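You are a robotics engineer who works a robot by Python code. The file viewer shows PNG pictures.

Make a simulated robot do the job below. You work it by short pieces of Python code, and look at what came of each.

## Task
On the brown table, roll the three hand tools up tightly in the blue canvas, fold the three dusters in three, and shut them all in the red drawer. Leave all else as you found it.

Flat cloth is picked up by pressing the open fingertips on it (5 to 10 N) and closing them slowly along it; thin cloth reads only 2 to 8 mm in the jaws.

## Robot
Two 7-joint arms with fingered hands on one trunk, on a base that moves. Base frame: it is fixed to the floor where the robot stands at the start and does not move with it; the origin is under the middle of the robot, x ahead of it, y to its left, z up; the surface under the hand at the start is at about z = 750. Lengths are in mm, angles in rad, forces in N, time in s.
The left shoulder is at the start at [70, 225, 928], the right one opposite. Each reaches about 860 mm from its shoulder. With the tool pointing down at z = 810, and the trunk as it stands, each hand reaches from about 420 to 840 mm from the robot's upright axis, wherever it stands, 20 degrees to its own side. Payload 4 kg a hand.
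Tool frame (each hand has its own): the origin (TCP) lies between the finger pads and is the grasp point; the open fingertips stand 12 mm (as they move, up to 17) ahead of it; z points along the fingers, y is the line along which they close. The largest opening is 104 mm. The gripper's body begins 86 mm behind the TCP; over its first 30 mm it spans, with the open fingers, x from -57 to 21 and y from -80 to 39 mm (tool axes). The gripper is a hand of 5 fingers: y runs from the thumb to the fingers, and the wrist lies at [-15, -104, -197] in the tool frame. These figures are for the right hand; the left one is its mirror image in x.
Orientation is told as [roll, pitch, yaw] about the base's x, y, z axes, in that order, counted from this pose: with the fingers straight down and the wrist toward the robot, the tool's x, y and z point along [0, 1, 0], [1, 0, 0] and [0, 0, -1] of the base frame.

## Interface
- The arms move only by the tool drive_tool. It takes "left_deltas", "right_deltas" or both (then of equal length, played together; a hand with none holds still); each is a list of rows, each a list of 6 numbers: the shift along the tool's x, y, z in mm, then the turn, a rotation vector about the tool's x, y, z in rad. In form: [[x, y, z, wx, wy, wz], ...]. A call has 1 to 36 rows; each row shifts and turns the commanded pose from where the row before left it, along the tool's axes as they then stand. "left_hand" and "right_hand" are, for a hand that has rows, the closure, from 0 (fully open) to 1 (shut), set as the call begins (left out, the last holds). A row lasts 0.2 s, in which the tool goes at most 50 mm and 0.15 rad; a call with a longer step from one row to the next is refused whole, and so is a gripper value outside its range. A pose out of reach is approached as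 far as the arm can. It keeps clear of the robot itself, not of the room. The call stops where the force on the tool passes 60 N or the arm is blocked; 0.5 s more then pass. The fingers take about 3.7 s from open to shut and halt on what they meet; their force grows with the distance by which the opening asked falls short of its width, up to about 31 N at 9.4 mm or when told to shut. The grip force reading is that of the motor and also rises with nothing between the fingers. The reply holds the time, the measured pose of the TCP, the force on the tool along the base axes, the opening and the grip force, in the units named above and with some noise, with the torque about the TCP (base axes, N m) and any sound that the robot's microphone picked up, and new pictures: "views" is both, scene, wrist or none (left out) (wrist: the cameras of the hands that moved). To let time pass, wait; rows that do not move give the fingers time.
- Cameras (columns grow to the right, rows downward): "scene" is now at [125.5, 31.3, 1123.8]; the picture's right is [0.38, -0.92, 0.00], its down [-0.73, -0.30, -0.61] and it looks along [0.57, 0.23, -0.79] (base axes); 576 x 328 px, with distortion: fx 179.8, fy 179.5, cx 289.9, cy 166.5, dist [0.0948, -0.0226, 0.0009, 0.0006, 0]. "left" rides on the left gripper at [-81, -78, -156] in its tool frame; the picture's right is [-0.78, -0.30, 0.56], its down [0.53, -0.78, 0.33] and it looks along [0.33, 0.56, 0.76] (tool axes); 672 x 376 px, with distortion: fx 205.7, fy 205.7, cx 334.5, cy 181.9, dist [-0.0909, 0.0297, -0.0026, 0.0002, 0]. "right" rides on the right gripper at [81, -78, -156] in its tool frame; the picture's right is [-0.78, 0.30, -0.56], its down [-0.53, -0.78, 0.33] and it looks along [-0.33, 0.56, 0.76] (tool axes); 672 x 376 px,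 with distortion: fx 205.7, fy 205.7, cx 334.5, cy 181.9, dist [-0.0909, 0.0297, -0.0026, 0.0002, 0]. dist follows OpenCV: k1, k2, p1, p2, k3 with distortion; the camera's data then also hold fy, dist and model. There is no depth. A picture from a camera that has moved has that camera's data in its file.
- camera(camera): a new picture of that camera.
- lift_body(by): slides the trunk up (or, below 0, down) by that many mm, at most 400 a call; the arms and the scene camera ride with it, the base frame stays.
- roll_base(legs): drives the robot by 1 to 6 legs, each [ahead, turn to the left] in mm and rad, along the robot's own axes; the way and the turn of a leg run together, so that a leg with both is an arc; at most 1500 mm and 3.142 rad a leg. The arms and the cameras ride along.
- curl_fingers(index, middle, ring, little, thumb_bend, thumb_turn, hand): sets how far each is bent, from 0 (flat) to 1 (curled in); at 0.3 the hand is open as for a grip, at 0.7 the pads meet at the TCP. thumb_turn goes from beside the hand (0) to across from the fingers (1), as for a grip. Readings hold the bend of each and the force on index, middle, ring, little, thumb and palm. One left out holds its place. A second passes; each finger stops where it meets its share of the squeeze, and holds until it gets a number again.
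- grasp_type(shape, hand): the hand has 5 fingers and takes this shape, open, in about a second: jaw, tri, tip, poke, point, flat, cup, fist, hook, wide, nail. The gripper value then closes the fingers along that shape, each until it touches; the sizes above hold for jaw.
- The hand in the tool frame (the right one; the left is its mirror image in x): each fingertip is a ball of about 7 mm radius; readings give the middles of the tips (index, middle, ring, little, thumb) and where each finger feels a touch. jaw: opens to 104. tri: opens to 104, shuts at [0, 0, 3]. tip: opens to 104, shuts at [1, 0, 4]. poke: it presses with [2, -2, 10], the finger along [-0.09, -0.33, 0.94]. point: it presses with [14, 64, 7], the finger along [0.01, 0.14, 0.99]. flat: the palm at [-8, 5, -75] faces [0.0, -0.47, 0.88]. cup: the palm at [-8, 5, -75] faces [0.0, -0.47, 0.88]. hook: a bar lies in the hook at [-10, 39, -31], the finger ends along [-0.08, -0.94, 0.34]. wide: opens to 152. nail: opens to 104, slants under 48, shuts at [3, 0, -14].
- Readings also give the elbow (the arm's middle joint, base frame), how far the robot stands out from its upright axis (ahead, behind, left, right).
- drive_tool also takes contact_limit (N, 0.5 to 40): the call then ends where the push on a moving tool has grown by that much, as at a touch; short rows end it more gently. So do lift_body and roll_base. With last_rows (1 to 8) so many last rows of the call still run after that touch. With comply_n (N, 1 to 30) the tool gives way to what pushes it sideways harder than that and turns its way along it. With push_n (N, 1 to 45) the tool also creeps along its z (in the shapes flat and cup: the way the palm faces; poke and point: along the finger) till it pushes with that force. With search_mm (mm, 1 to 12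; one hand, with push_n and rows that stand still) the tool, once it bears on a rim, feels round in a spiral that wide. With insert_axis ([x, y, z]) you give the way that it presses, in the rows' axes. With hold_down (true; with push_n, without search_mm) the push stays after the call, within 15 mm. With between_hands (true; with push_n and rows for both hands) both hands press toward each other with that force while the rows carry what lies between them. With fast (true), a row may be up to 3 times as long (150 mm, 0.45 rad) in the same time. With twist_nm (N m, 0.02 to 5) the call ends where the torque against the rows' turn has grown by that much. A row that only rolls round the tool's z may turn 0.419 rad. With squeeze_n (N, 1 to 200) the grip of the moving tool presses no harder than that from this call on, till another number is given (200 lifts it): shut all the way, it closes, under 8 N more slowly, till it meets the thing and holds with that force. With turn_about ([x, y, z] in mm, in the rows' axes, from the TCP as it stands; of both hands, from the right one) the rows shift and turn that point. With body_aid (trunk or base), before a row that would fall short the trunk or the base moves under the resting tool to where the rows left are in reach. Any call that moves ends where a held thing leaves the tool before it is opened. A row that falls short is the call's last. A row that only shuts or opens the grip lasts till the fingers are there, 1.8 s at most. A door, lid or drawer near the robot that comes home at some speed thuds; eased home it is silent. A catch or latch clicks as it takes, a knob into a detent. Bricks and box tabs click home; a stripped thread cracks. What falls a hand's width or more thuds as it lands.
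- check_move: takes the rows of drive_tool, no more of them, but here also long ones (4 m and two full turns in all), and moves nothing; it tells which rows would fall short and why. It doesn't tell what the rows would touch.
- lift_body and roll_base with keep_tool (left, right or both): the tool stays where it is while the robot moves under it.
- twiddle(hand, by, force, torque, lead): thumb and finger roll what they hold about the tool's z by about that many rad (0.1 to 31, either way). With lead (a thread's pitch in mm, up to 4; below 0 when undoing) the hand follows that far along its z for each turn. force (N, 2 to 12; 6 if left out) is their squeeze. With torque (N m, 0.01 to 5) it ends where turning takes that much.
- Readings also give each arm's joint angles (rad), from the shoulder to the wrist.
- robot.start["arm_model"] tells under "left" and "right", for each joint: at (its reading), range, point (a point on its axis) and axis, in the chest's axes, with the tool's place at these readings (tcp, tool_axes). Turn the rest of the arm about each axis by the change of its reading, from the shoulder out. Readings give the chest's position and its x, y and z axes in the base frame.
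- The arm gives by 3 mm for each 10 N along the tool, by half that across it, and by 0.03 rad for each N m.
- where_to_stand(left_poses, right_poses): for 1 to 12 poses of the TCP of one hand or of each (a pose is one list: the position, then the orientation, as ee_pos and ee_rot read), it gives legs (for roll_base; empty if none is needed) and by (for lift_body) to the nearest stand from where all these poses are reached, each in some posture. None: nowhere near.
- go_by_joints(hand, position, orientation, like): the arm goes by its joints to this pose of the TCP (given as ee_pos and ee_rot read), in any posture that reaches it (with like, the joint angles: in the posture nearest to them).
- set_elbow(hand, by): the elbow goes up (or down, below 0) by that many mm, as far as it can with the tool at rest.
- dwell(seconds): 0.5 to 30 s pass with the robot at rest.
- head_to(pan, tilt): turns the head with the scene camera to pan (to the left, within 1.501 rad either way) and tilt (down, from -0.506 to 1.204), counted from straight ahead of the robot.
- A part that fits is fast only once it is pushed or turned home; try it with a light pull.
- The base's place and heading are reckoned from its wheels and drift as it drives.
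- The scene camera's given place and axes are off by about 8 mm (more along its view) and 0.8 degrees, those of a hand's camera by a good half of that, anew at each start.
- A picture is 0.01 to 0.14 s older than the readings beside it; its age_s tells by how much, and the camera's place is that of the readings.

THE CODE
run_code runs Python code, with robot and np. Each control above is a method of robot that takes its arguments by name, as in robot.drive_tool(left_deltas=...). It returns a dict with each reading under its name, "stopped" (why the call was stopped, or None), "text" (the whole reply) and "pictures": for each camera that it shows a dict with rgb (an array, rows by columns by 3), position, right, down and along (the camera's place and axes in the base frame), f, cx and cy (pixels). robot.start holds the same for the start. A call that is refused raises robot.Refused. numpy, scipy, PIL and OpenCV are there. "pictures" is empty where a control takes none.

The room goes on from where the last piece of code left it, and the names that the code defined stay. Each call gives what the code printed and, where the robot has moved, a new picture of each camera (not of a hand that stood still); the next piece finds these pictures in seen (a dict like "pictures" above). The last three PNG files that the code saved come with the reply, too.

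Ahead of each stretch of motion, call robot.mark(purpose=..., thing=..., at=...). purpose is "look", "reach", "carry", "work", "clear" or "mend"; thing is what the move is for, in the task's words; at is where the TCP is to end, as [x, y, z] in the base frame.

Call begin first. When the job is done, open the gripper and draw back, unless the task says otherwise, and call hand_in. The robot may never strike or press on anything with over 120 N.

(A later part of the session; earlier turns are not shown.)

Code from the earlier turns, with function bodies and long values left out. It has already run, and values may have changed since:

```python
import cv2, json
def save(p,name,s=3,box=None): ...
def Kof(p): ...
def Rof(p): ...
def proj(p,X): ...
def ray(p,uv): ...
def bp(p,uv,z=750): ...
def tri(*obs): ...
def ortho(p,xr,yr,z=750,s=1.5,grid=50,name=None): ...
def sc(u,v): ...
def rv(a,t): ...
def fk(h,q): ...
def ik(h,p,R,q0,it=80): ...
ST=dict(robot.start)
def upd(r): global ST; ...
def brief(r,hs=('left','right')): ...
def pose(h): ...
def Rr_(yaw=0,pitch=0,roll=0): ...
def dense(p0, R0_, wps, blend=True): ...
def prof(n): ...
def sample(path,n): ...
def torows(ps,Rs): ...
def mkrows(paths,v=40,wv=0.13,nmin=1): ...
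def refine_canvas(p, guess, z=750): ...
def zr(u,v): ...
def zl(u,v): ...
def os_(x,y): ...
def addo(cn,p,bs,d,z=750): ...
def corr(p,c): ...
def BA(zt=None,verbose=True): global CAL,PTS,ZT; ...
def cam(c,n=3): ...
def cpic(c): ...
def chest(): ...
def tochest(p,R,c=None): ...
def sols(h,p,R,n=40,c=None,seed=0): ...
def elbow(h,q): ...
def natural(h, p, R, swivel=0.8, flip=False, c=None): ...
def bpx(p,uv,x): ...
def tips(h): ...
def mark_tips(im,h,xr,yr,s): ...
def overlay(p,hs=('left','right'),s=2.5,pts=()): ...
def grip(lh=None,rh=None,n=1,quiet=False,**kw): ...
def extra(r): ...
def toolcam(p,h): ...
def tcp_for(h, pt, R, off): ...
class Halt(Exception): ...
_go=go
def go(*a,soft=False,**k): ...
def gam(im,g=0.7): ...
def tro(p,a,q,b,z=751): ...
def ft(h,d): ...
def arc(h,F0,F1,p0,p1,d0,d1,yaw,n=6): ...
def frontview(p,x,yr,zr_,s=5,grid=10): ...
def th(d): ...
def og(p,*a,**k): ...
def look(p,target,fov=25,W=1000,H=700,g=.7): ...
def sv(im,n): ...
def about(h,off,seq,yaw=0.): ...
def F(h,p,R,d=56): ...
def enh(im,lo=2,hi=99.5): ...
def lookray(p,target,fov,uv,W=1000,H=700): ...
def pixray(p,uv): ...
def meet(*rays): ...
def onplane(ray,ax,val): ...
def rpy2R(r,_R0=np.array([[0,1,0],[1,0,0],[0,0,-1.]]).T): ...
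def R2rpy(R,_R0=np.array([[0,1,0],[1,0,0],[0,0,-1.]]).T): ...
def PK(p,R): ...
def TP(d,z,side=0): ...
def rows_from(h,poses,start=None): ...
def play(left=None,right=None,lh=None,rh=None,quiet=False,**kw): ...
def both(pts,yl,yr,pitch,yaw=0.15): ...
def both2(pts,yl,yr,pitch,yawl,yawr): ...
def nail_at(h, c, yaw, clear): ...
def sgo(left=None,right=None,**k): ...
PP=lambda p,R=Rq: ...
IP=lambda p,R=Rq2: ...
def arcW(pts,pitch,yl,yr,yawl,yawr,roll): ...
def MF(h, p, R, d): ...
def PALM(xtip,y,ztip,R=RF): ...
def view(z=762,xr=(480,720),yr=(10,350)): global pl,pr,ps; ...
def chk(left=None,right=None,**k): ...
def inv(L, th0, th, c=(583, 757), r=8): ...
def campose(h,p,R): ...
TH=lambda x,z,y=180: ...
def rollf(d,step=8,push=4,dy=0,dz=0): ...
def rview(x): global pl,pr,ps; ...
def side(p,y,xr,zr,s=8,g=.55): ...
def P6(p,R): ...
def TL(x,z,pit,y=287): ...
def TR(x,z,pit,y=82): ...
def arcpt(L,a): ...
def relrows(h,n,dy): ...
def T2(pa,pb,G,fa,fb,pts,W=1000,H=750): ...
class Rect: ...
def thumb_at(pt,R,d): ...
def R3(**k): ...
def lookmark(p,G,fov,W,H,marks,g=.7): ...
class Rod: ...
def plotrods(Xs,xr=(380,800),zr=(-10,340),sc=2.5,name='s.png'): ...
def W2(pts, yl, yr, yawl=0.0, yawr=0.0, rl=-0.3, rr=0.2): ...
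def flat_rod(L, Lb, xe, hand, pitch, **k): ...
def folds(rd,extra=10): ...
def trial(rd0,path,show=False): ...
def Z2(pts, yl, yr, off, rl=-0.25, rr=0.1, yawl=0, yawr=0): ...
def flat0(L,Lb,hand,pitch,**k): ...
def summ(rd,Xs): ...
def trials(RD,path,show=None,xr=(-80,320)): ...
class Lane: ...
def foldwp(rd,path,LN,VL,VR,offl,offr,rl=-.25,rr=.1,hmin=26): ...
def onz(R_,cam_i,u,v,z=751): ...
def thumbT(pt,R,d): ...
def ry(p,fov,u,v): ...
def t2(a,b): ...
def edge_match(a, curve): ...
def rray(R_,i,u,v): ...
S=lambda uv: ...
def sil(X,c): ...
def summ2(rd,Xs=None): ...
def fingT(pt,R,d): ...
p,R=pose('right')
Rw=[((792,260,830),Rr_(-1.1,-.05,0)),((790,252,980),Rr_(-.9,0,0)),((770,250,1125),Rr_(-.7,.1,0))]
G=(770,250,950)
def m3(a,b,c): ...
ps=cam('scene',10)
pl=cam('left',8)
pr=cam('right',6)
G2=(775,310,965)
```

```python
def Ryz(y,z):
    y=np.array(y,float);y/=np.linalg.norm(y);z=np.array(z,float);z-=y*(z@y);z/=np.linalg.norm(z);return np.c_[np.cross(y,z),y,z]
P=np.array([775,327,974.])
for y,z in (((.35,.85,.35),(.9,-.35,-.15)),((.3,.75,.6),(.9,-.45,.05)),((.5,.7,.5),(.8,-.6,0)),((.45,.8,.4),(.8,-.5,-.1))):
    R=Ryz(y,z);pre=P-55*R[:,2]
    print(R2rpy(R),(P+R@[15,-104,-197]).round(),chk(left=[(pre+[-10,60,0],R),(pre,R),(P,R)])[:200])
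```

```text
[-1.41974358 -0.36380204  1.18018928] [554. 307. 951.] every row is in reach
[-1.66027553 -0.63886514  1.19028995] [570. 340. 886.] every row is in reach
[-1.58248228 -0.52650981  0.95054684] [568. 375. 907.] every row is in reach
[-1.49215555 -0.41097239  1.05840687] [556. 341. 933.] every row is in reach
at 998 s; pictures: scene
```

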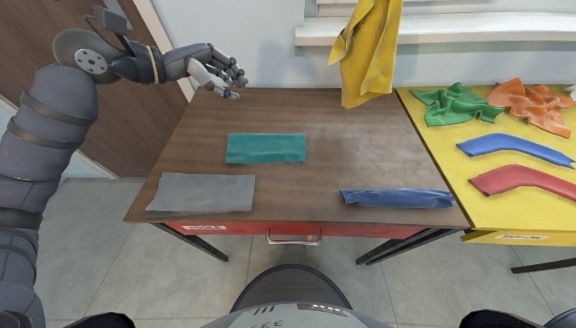

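```python
import inspect
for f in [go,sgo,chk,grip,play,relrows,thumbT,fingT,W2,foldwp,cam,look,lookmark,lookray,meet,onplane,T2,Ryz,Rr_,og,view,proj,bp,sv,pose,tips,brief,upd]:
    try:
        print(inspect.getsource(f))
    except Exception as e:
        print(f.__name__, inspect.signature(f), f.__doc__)
```

```text
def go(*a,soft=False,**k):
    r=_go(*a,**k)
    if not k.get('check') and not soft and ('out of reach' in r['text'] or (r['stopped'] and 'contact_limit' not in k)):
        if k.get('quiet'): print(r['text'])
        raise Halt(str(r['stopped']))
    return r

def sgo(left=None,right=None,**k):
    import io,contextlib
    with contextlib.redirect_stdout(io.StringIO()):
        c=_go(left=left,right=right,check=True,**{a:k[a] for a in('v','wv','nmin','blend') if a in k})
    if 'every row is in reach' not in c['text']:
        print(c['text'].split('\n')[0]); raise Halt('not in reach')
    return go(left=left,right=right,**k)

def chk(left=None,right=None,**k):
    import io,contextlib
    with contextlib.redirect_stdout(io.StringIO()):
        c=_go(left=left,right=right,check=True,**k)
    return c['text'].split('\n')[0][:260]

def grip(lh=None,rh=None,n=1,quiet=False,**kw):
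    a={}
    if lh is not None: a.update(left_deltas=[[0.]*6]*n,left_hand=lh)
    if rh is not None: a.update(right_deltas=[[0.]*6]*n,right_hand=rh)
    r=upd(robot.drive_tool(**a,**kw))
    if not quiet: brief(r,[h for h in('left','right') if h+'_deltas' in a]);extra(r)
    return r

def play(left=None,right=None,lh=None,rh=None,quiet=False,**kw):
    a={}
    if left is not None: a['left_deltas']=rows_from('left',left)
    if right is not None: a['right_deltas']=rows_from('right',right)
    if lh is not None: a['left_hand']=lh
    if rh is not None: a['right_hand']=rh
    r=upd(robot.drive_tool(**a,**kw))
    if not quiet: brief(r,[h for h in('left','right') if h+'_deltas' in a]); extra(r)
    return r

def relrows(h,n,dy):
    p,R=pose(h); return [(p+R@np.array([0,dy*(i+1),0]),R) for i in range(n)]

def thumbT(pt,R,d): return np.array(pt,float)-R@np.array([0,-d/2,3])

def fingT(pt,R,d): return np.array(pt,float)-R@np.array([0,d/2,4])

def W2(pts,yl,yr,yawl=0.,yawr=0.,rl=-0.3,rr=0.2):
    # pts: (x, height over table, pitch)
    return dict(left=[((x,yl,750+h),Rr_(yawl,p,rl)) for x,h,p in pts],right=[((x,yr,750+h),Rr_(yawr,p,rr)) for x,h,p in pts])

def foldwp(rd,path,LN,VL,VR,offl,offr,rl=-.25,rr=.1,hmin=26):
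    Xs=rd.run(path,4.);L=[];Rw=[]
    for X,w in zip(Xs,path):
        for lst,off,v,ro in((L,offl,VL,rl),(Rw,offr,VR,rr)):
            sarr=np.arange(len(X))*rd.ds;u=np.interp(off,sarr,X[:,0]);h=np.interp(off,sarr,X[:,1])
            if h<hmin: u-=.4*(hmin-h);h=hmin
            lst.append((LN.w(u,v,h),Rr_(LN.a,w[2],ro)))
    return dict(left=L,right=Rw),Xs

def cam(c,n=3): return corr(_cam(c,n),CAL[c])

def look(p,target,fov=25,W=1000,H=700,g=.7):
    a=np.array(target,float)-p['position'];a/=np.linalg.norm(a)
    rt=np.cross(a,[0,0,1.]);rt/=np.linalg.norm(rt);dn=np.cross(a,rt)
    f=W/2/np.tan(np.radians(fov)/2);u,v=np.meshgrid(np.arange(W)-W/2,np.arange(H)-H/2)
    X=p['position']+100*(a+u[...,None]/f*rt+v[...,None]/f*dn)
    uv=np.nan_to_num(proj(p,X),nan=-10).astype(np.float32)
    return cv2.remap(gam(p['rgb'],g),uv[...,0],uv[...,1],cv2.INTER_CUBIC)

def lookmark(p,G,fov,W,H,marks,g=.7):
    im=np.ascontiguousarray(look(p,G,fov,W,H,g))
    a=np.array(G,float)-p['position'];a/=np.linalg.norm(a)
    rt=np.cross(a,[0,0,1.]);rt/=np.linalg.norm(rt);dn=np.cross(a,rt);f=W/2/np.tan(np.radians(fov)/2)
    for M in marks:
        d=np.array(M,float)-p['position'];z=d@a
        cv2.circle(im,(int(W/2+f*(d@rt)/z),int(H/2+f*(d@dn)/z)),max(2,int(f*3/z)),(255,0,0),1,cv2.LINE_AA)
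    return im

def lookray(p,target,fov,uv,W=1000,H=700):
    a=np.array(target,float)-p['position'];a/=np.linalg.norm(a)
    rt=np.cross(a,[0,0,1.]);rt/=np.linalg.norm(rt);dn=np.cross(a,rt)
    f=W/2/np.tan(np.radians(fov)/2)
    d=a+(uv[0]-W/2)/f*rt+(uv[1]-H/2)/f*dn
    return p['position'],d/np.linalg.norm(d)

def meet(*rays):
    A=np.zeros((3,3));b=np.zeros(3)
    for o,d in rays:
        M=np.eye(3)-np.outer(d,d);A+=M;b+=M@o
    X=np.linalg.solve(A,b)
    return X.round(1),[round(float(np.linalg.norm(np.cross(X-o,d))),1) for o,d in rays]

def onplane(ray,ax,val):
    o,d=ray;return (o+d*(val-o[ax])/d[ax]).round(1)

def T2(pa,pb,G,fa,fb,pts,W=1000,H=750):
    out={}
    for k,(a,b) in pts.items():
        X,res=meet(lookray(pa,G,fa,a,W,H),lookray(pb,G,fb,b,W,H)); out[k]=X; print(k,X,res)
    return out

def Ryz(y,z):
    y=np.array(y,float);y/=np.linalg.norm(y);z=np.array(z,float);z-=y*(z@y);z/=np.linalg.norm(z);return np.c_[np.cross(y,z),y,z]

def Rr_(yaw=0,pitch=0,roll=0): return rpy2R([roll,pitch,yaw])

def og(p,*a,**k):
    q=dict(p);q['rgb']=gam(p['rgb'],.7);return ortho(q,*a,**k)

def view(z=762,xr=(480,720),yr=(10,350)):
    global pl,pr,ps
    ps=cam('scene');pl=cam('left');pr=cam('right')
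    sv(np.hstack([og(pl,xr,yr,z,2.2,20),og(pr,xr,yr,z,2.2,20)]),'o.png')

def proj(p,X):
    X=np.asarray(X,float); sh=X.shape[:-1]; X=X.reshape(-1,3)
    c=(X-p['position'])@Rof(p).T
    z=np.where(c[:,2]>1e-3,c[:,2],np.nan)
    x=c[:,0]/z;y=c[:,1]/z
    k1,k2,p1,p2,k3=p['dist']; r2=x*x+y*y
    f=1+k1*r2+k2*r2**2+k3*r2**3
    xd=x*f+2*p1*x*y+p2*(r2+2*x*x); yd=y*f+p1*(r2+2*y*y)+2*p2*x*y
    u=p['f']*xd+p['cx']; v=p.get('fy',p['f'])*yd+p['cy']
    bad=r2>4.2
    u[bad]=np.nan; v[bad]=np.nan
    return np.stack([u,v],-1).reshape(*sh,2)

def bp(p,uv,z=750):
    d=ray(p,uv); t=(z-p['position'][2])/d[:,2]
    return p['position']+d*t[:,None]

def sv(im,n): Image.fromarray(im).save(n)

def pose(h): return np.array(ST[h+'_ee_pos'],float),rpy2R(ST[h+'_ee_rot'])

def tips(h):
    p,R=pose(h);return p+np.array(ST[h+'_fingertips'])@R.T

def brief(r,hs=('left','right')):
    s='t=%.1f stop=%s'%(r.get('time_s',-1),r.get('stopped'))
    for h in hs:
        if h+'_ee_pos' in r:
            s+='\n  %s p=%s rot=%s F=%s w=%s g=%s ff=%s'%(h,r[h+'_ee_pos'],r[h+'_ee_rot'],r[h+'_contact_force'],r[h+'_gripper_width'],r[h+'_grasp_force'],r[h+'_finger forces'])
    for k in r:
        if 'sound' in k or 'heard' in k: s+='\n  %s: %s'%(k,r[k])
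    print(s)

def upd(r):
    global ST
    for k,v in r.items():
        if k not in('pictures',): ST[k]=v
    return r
at 998 s; pictures: none, as the robot has not moved
```

```python
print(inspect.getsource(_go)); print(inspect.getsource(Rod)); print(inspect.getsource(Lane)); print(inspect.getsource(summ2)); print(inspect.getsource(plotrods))
ps=cam('scene');pl=cam('left');pr=cam('right')
brief(ST)
G=(770,290,980)
sv(np.hstack([lookmark(ps,G,60,800,800,[(775,327,974)]),lookmark(pl,G,70,800,800,[(775,327,974)])]),'a.png')
sv(cv2.resize(gam(ps['rgb'],.7),None,fx=2.5,fy=2.5,interpolation=cv2.INTER_CUBIC),'b.png')
sv(cv2.resize(gam(pr['rgb'],.7),None,fx=2,fy=2,interpolation=cv2.INTER_CUBIC),'c.png')
```

```text
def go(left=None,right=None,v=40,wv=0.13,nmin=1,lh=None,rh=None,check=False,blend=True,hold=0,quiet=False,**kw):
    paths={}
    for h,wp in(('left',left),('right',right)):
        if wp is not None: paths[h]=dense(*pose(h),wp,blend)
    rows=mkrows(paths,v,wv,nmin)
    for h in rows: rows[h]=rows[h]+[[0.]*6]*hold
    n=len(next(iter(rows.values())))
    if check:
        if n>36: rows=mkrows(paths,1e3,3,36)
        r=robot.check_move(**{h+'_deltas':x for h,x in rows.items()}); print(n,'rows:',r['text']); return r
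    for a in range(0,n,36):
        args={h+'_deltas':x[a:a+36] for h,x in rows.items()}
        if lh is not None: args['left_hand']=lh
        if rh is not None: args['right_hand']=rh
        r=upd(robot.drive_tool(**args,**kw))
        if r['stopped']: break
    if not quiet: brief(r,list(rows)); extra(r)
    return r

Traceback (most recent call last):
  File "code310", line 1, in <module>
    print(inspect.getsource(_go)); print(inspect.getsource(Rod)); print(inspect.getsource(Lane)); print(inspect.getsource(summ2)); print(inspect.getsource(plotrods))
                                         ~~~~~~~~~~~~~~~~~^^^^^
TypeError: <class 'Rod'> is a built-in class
at 998 s; pictures: none, as the robot has not moved
```

```python
ps=cam('scene');pl=cam('left');pr=cam('right')
brief(ST)
G=(770,290,980)
sv(np.hstack([lookmark(ps,G,60,800,800,[(775,327,974)]),lookmark(pl,G,70,800,800,[(775,327,974)])]),'a.png')
sv(cv2.resize(gam(ps['rgb'],.7),None,fx=2.5,fy=2.5,interpolation=cv2.INTER_CUBIC),'b.png')
sv(cv2.resize(gam(pr['rgb'],.7),None,fx=2,fy=2,interpolation=cv2.INTER_CUBIC),'c.png')
```

```text
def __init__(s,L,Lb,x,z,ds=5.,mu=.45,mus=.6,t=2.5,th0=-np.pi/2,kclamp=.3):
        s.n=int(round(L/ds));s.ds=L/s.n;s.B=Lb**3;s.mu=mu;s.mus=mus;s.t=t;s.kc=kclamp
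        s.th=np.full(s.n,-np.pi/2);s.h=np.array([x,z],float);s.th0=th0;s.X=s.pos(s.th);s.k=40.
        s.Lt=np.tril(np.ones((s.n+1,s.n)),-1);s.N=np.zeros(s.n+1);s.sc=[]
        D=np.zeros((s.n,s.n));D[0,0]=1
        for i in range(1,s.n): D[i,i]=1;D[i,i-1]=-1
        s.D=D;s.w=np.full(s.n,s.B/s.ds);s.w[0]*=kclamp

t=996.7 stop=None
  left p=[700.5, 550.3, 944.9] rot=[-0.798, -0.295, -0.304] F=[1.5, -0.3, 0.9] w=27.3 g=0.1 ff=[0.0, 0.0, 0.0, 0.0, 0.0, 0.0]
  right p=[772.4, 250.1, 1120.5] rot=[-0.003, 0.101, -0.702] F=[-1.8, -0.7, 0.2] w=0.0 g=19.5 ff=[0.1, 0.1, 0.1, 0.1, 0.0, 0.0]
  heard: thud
at 998 s; pictures: a.png, b.png, c.png
```

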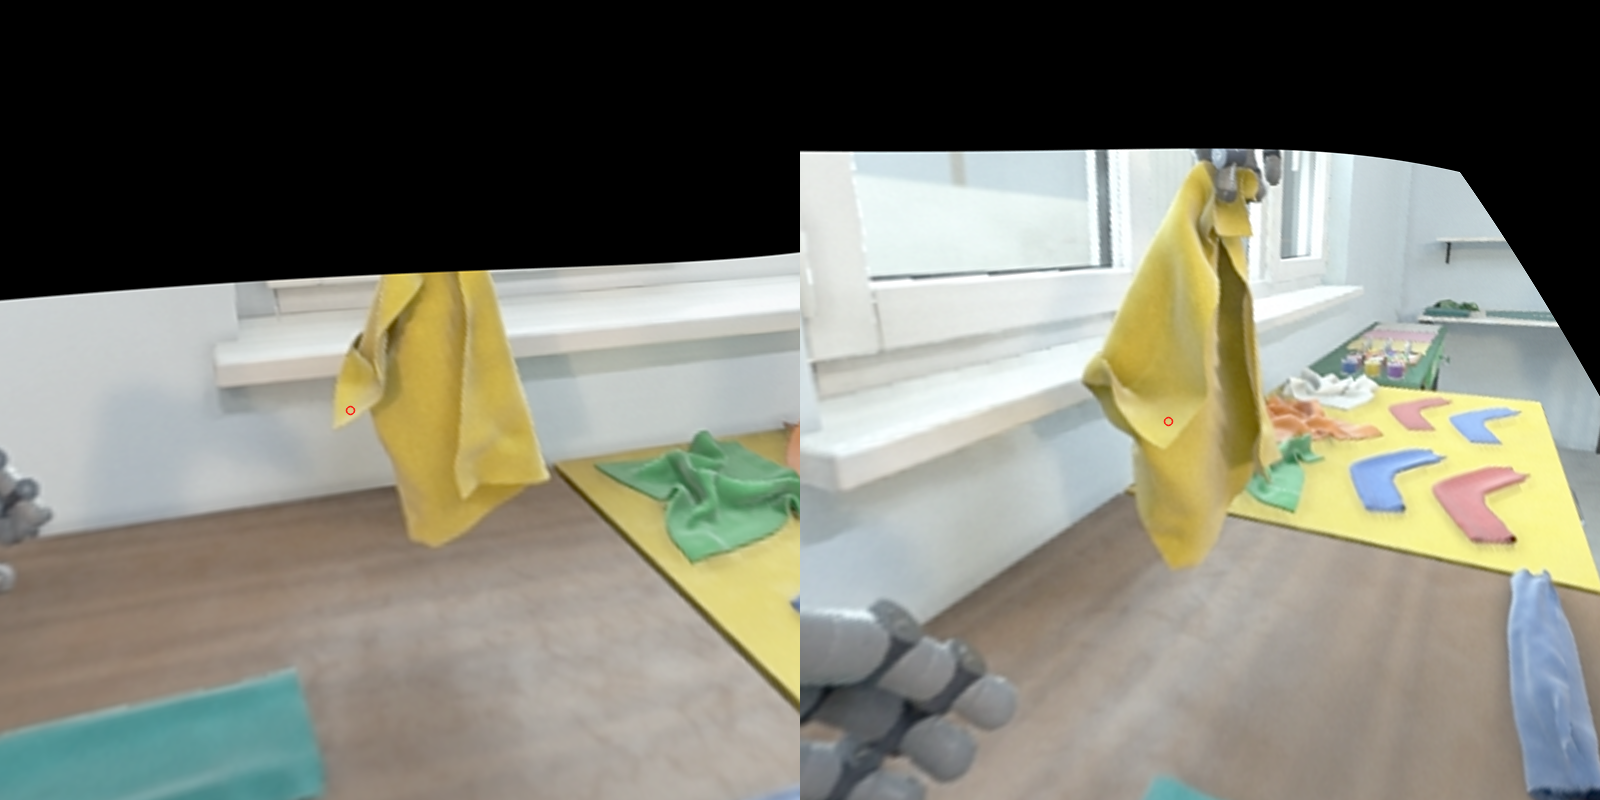

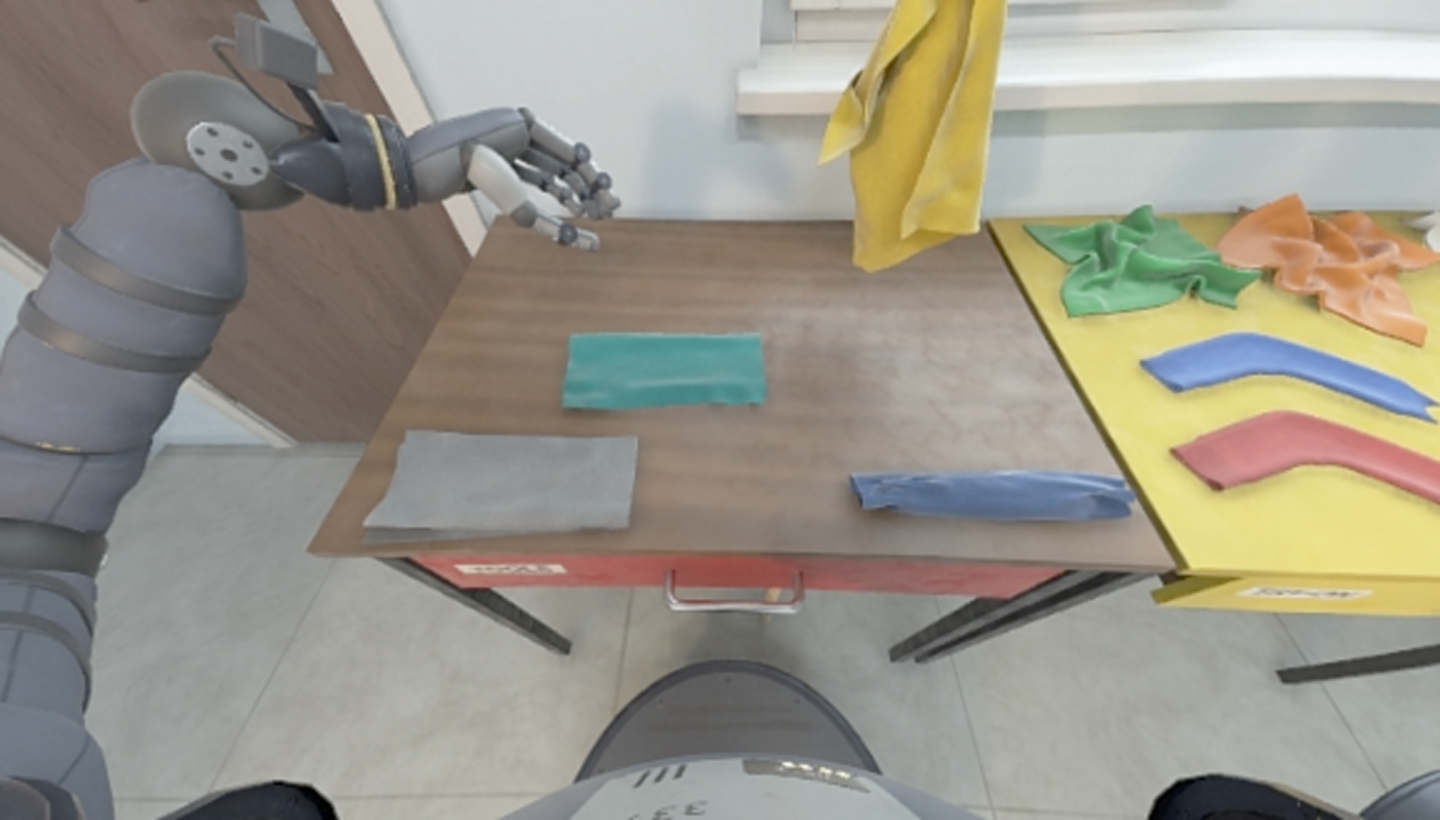

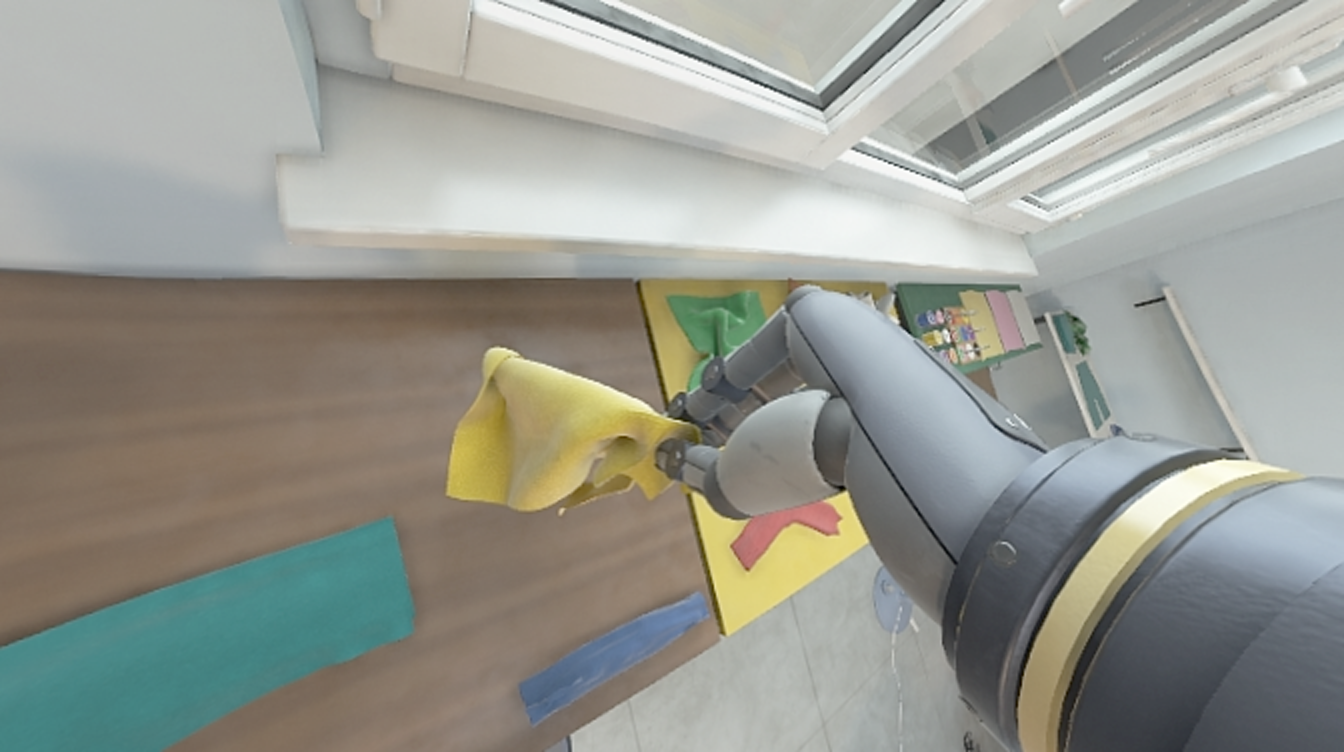

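```python
P=np.array([775,327,974.]);RLp=Ryz((.45,.8,.4),(.8,-.5,-.1));pre=P-55*RLp[:,2]
print(pre,R2rpy(RLp),ST['left_elbow'] if 'left_elbow' in ST else [k for k in ST])
robot.mark(purpose='reach',thing='yellow duster',at=[float(a) for a in P])
r=sgo(left=[(pre+[-10,60,0],RLp),(pre,RLp)],lh=0.68,v=35,contact_limit=None) if False else sgo(left=[(pre+[-10,60,0],RLp),(pre,RLp)],lh=0.68,v=35)
print([ (k,ST[k]) for k in ST if 'elbow' in k or 'joint' in k])
ps=cam('scene');pl=cam('left');pr=cam('right')
G=P
sv(np.hstack([lookmark(ps,G,25,800,800,[P]),lookmark(pl,G,55,800,800,[P])]),'a.png')
sv(lookmark(pr,G,30,800,800,[P]),'b.png')
```

```text
[726.36522977 352.37655523 977.96100605] [-1.49215555 -0.41097239  1.05840687] [406.0, 897.0, 873.0]
t=1000.1 stop=stopped in row 9 (left hand): the arm was blocked; the commanded pose is now the measured one
  left p=[707.2, 483.6, 973.2] rot=[-1.243, -0.473, 0.595] F=[2.5, 0.0, 0.7] w=32.2 g=0.0 ff=[0.0, 0.1, 0.0, 0.0, 0.1, 0.1]
   >> the left forearm leant on something, up to 35 N
   >> stops so far: 1
Traceback (most recent call last):
  File "code312", line 4, in <module>
    r=sgo(left=[(pre+[-10,60,0],RLp),(pre,RLp)],lh=0.68,v=35,contact_limit=None) if False else sgo(left=[(pre+[-10,60,0],RLp),(pre,RLp)],lh=0.68,v=35)
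                                                                                               ~~~^^^^^^^^^^^^^^^^^^^^^^^^^^^^^^^^^^^^^^^^^^^^^^^^^^^^
  File "code118", line 7, in sgo
    return go(left=left,right=right,**k)
  File "code25", line 8, in go
    raise Halt(str(r['stopped']))
Halt: stopped in row 9 (left hand): the arm was blocked; the commanded pose is now the measured one
at 1000 s; pictures: scene, left
```

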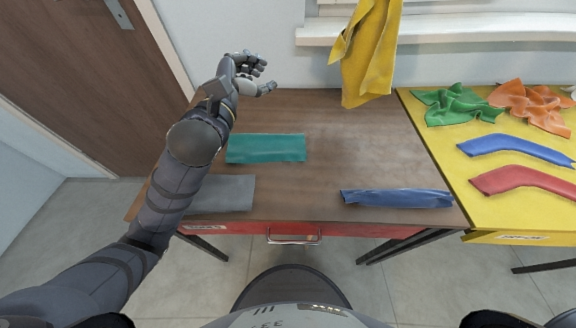

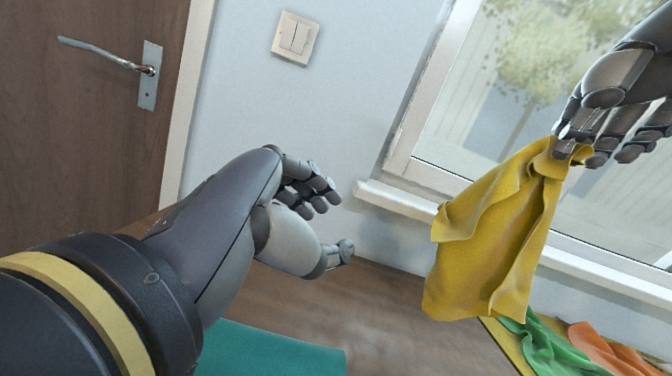

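```python
print(ST['text'])
print([k for k in ST])
ps=cam('scene')
sv(np.hstack([og(ps,(400,800),(350,850),760,2,20),look(ps,(450,650,780),70,1000,800)]) if og(ps,(400,800),(350,850),760,2,20).shape[0]==800 else look(ps,(450,650,780),70,1000,800),'a.png')
print(robot.start['arm_model']['left'])
```

```text
time_s: 1000.1
left_ee_pos: [707.2, 483.6, 973.2]
left_ee_rot: [-1.243, -0.473, 0.595]
left_contact_force: [2.5, 0.0, 0.7]
left_wrist_torque: [-0.38, 0.14, -0.23]
left_gripper_width: 32.2
left_grasp_force: 0.0
left_shape: jaw
left_bend: [0.57, 0.57, 0.57, 0.57, 0.58, 1.0]
left_finger forces: [0.0, 0.1, 0.0, 0.0, 0.1, 0.1]
left_fingertips: [[-5.8, 23.6, 4.5], [10.3, 23.8, 4.0], [28.2, 23.5, -0.3], [43.3, 25.5, -12.0], [0.1, -24.4, 3.3]]
left_joint angles: [0.506, 0.363, -0.513, 2.375, -0.066, -1.107, 1.566]
left_elbow: [401.0, 755.0, 736.0]
right_ee_pos: [771.2, 250.3, 1121.4]
right_ee_rot: [-0.003, 0.101, -0.7]
right_contact_force: [-1.7, -1.0, -0.7]
right_wrist_torque: [0.22, -0.08, 0.18]
right_gripper_width: 0.0
right_grasp_force: 19.5
right_shape: jaw
right_bend: [0.7, 0.72, 0.72, 0.72, 0.67, 1.0]
right_finger forces: [0.1, 0.1, 0.0, 0.0, 0.1, 0.0]
right_fingertips: [[7.0, 3.5, 3.8], [-12.8, -0.8, 3.5], [-27.5, -1.4, 1.7], [-42.8, 0.6, -12.2], [1.2, -8.5, 1.7]]
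right_joint angles: [2.272, 0.37, -1.716, 1.107, 1.546, -1.878, 1.319]
right_elbow: [493.0, 98.0, 1201.0]
left joints allow a turn about the tool's z of: [5.76, -1.047]
the left forearm leant on something, up to 35 N
trunk travel left (down, up): [-496.0, 444.0]
robot x, y, heading: [171.8, 415.5, 0.027]
stands out: [640.0, 270.0, 400.0, 400.0]
chest position: [172.3, 416.2, 1000.3]
chest axes: [[0.9997, 0.0241, 0.0007], [-0.0241, 0.9997, 0.0], [-0.0007, 0.0, 1.0]]
head pan, tilt: [0.0, 0.951]
stops so far: 1
stopped in row 9 (left hand): the arm was blocked; the commanded pose is now the measured one
['stopped', 'text', 'time_s', 'left_ee_pos', 'left_ee_rot', 'left_contact_force', 'left_wrist_torque', 'left_gripper_width', 'left_grasp_force', 'left_shape', 'left_bend', 'left_finger forces', 'left_fingertips', 'left_joint angles', 'left_elbow', 'right_ee_pos', 'right_ee_rot', 'right_contact_force', 'right_wrist_torque', 'right_gripper_width', 'right_grasp_force', 'right_shape', 'right_bend', 'right_finger forces', 'right_fingertips', 'right_joint angles', 'right_elbow', 'trunk travel left (down, up)', 'robot x, y, heading', 'stands out', 'chest position', 'chest axes', 'head pan, tilt', 'pictures', 'arm_model', "left joints allow a turn about the tool's z of", "right joints allow a turn about the tool's z of", 'left_touch', 'right_touch', 'stopped in row 7 (right hand)', 'left_mean force', 'right_mean force', 'stopped in row 6 (right hand)', 'right hand out of reach, approached as far as the arm can', 'stopped in row 5 (right hand)', 'stopped in row 6 (left hand)', 'heard', 'left hand out of reach, approached as far as the arm can', 'stopped in row 5 (left hand)', 'stopped in row 4 (right hand)', 'the left forearm leant on something, up to 35 N', 'stops so far', 'stopped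 in row 9 (left hand)']
{'at': [1.11753, 2.24729, -1.04528, 2.39512, 1.7106, -0.84631, 0.27733], 'range': [[-1.15192, 2.96706], [-0.40143, 2.56563], [-2.56563, 2.56563], [0.03491, 2.51327], [-2.86234, 2.86234], [-2.00713, 2.00713], [-3.00197, 3.00197]], 'point': [[69.9, 154.8, 0.1], [69.9, 224.8, 0.1], [14.2, 302.0, 27.3], [-99.3, 493.0, 93.7], [1.8, 491.2, 90.3], [207.2, 448.0, 70.2], [240.3, 448.1, 26.2]], 'axis': [[0.0, -1.0, -0.0002], [0.4378, -0.0002, 0.899], [0.5628, -0.7797, -0.2743], [-0.027, 0.3143, -0.9489], [-0.9742, 0.2047, 0.0955], [-0.2183, -0.9617, -0.1656], [-0.6023, -0.0007, 0.7983]], 'slides': [False, False, False, False, False, False, False], 'tcp': [311.7, 433.2, -127.0], 'tool_axes': [[-0.0003, 1.0, 0.0007], [1.0, 0.0003, 0.0006], [0.0006, 0.0007, -1.0]]}
at 1001 s; pictures: a.png
```

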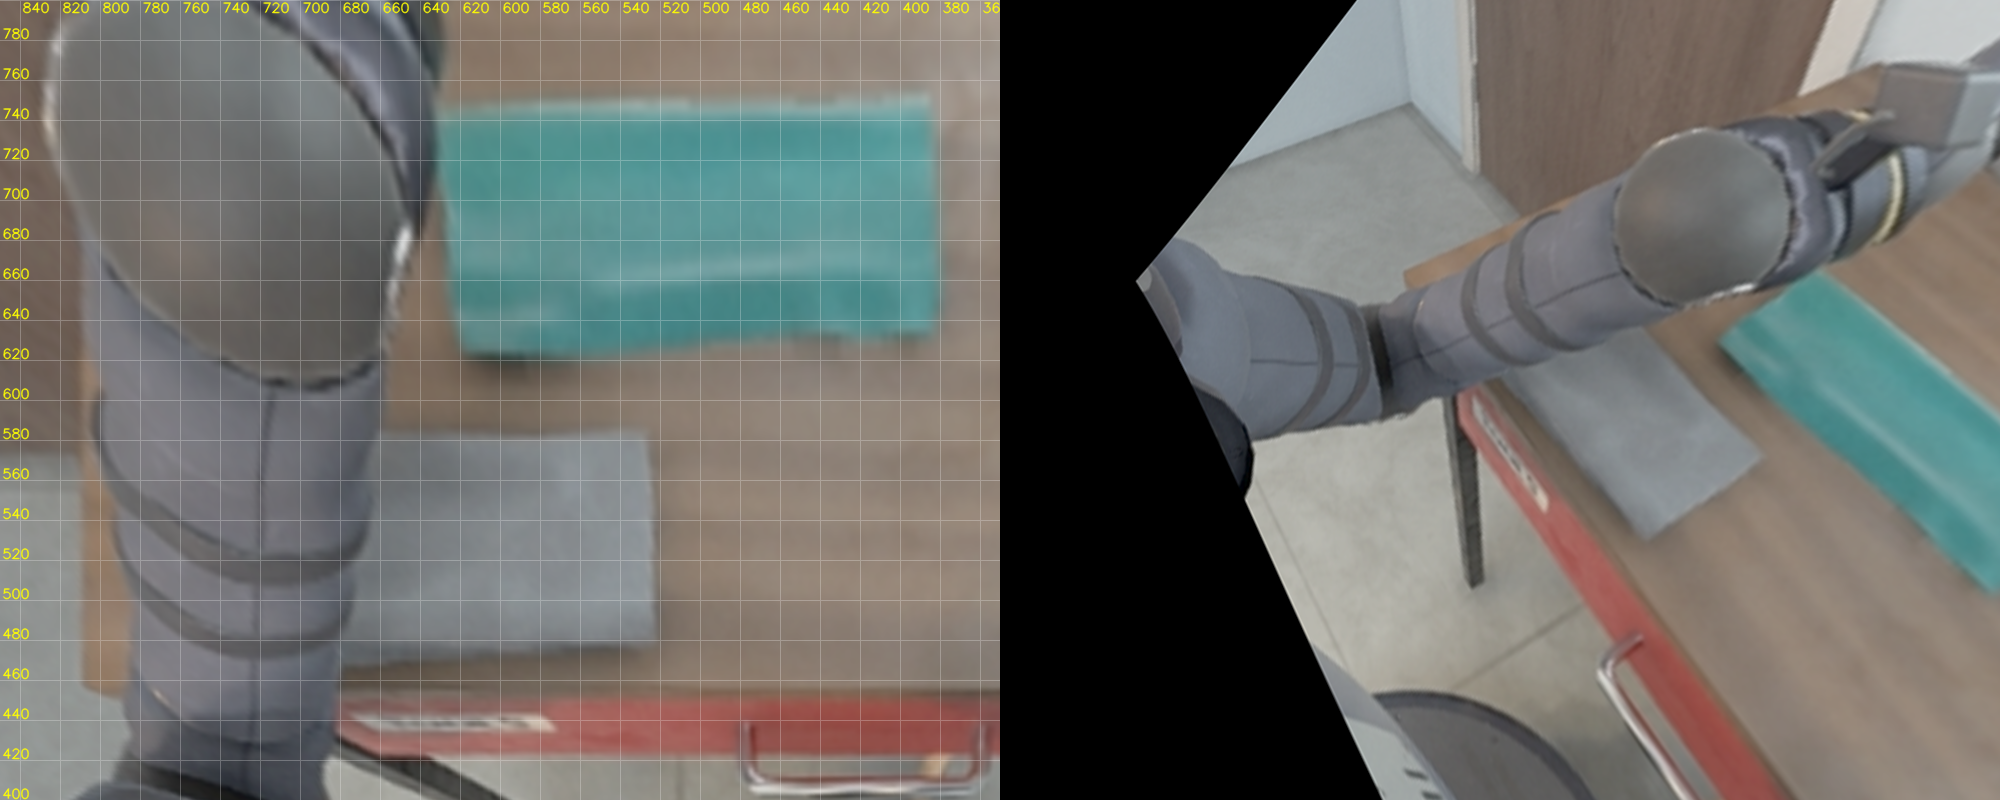

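```python
robot.mark(purpose='mend',thing='yellow duster',at=[707,484,1113])
r=upd(robot.lift_body(by=140));brief(r);print(r['left_elbow'],r['right_elbow'],r['chest position'])
ps=cam('scene');pl=cam('left');pr=cam('right')
P=np.array([775,327,974.+140])
G=P
sv(np.hstack([lookmark(ps,G,25,800,800,[P]),lookmark(pl,G,40,800,800,[P])]),'a.png')
sv(og(ps,(400,800),(350,850),760,2,20),'b.png')
```

```text
t=1003.4 stop=None
  left p=[708.9, 483.8, 1111.9] rot=[-1.241, -0.473, 0.592] F=[1.1, -0.9, 0.2] w=32.2 g=0.1 ff=[0.1, 0.0, 0.0, 0.2, 0.1, 0.0]
  right p=[772.8, 250.5, 1260.1] rot=[-0.004, 0.101, -0.702] F=[-0.8, 0.1, -0.6] w=0.0 g=19.8 ff=[0.1, 0.0, 0.1, 0.0, 0.0, 0.1]
[402.0, 757.0, 877.0] [494.0, 98.0, 1341.0] [173.6, 416.3, 1140.4]
at 1005 s; pictures: scene, right, left, a.png, b.png
```

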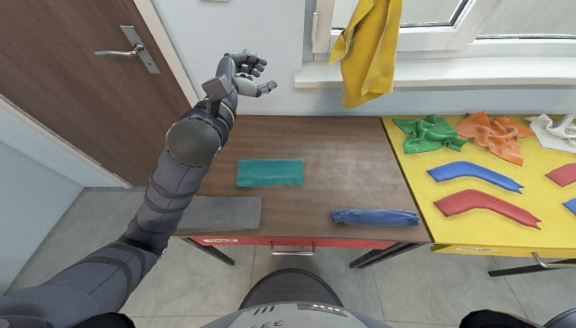

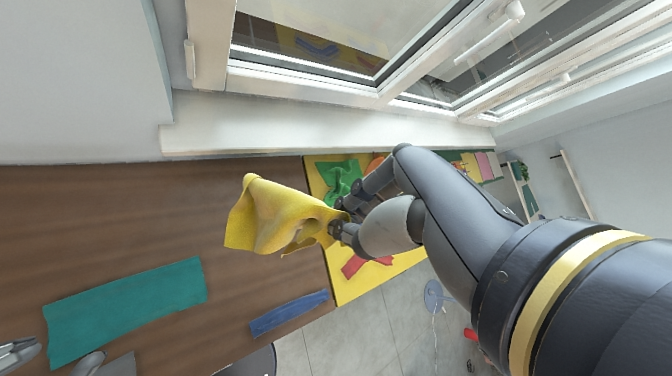

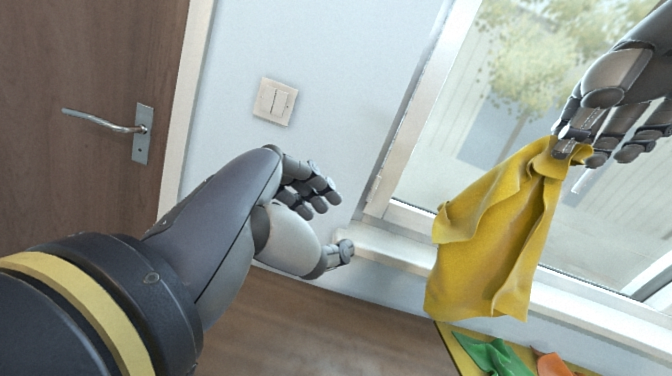

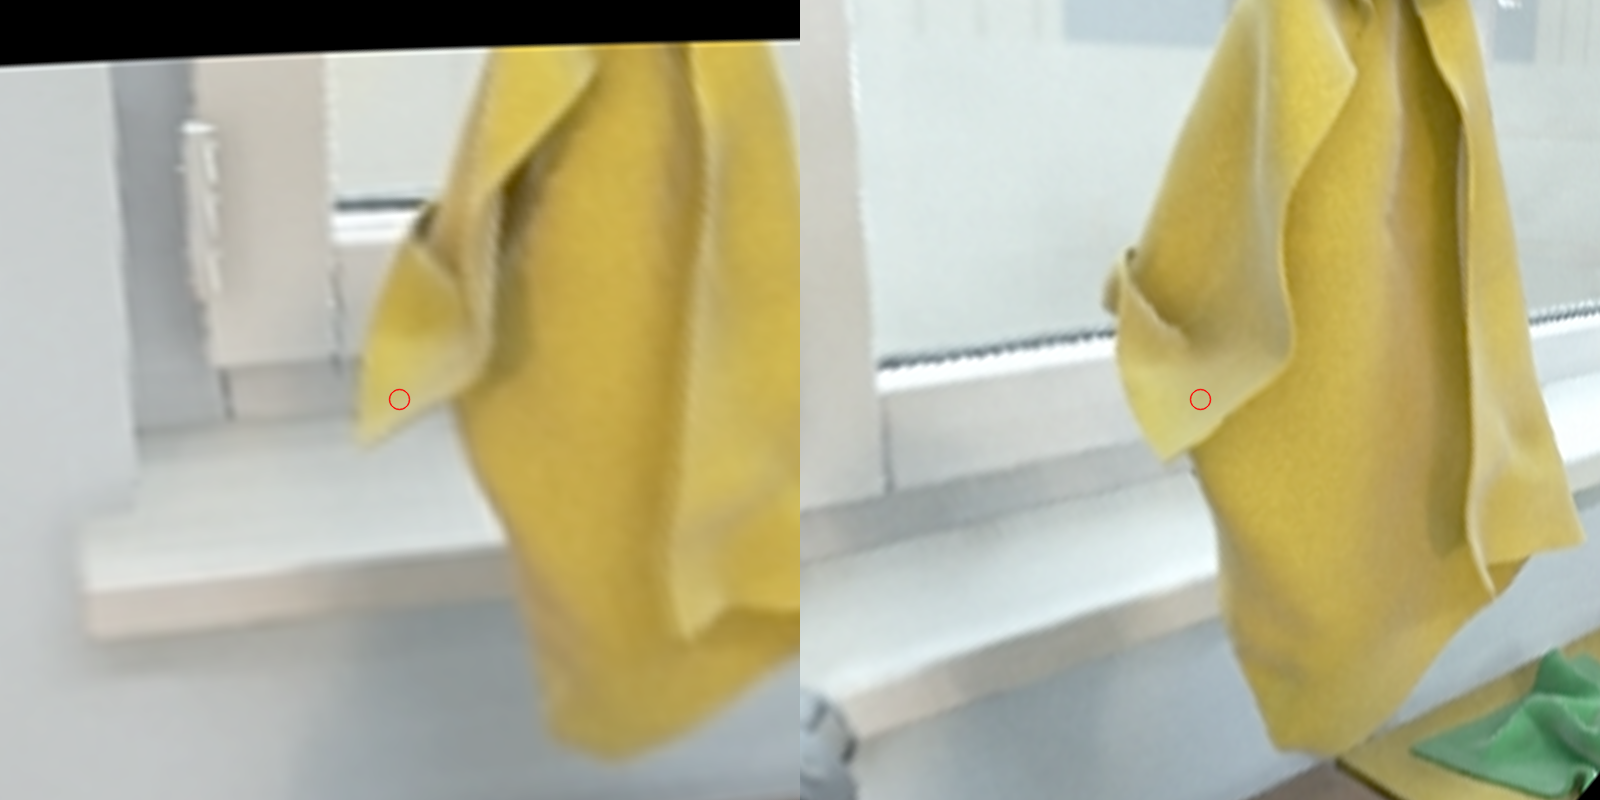

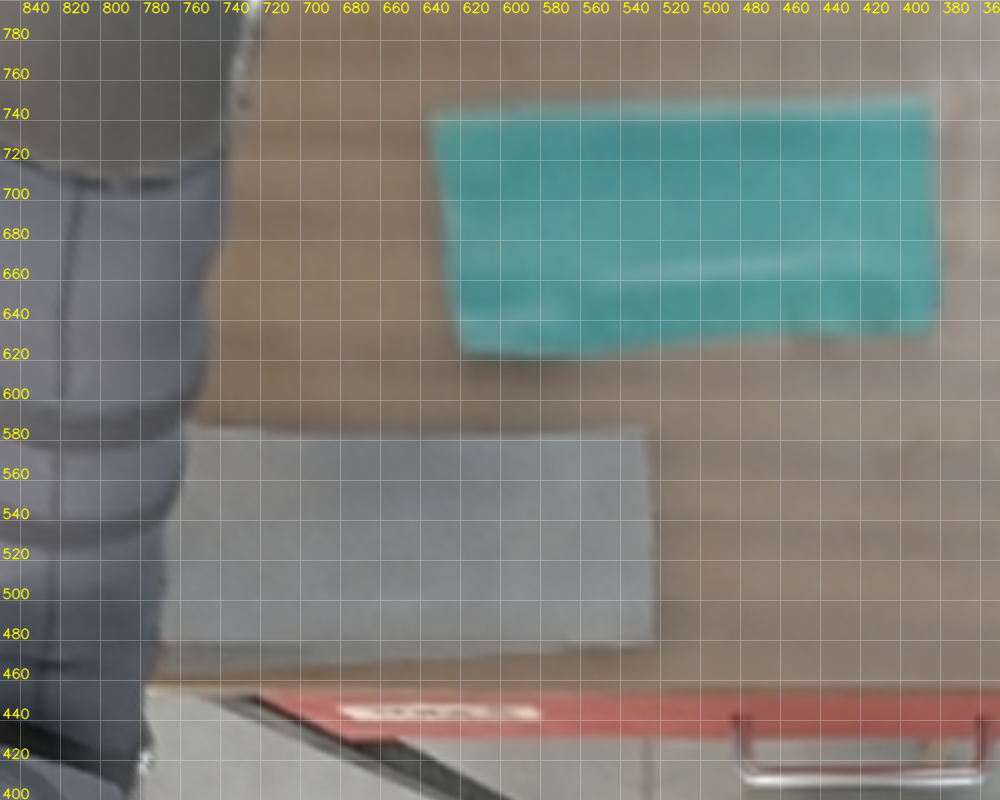

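```python
P=np.array([775,327,1114.]);pre=P-50*RLp[:,2]
robot.mark(purpose='reach',thing='yellow duster',at=[float(a) for a in P])
r=sgo(left=[(pre+[-10,55,0],RLp),(pre,RLp)],v=30)
print(ST['left_elbow'],ST['left_joint angles'])
ps=cam('scene');pl=cam('left');pr=cam('right')
G=P
sv(np.hstack([lookmark(ps,G,25,800,800,[P]),lookmark(pl,G,55,800,800,[P])]),'a.png')
sv(lookmark(pr,G,30,800,800,[P]),'b.png')
```

```text
t=1006.5 stop=None
  left p=[729.8, 349.2, 1118.4] rot=[-1.496, -0.414, 1.058] F=[1.4, 0.4, -0.6] w=32.2 g=0.0 ff=[0.1, 0.1, 0.1, 0.0, 0.0, 0.0]
   >> stops so far: 1
[468.0, 618.0, 904.0] [0.744, -0.038, -1.066, 1.937, -0.923, -1.463, 2.14]
at 1007 s; pictures: scene, left, a.png, b.png
```

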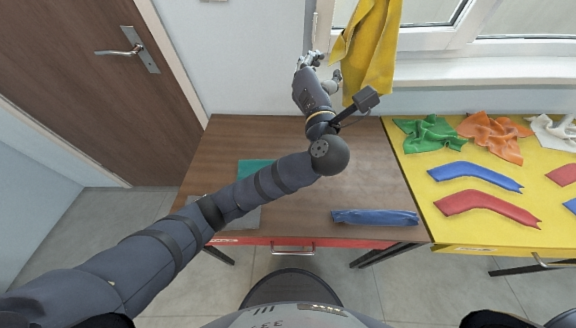

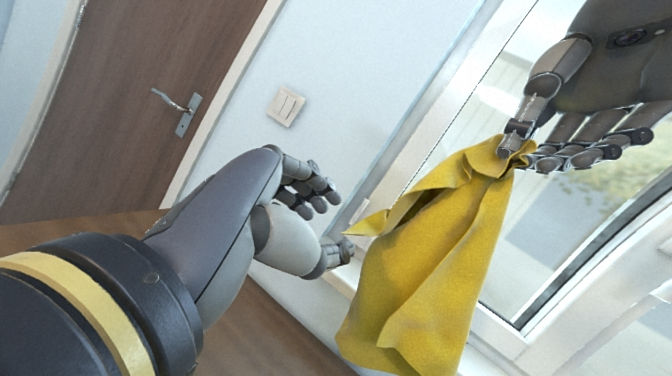

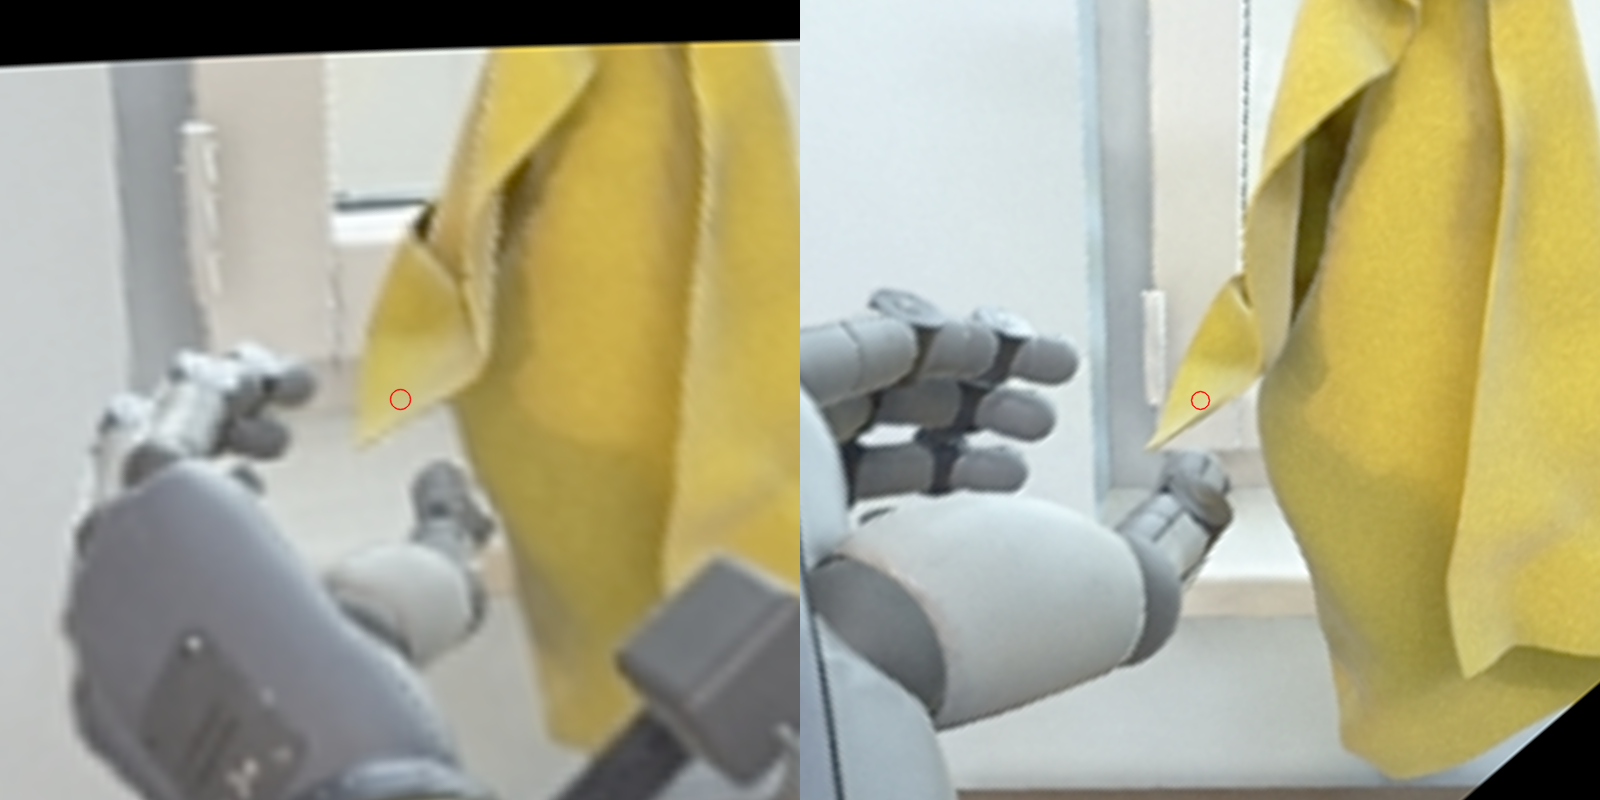

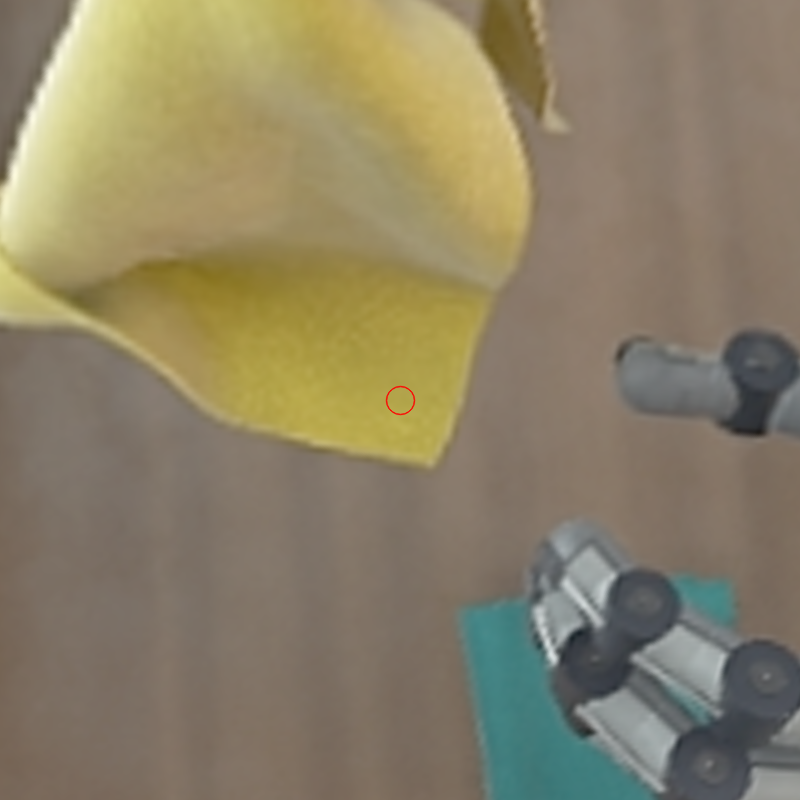

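```python
P=np.array([777,326,1114.5])
r=sgo(left=[(P,RLp)],v=14)
ps=cam('scene');pl=cam('left');pr=cam('right')
G=P
sv(np.hstack([lookmark(pr,G,30,800,800,[P]),lookmark(pl,G,45,800,800,[P])]),'a.png')
```

```text
t=1008.2 stop=None
  left p=[776.9, 326.4, 1113.9] rot=[-1.487, -0.41, 1.056] F=[1.3, 0.1, 0.5] w=32.2 g=0.1 ff=[0.1, 0.0, 0.0, 0.0, 0.1, 0.0]
   >> stops so far: 1
at 1008 s; pictures: scene, left, a.png
```

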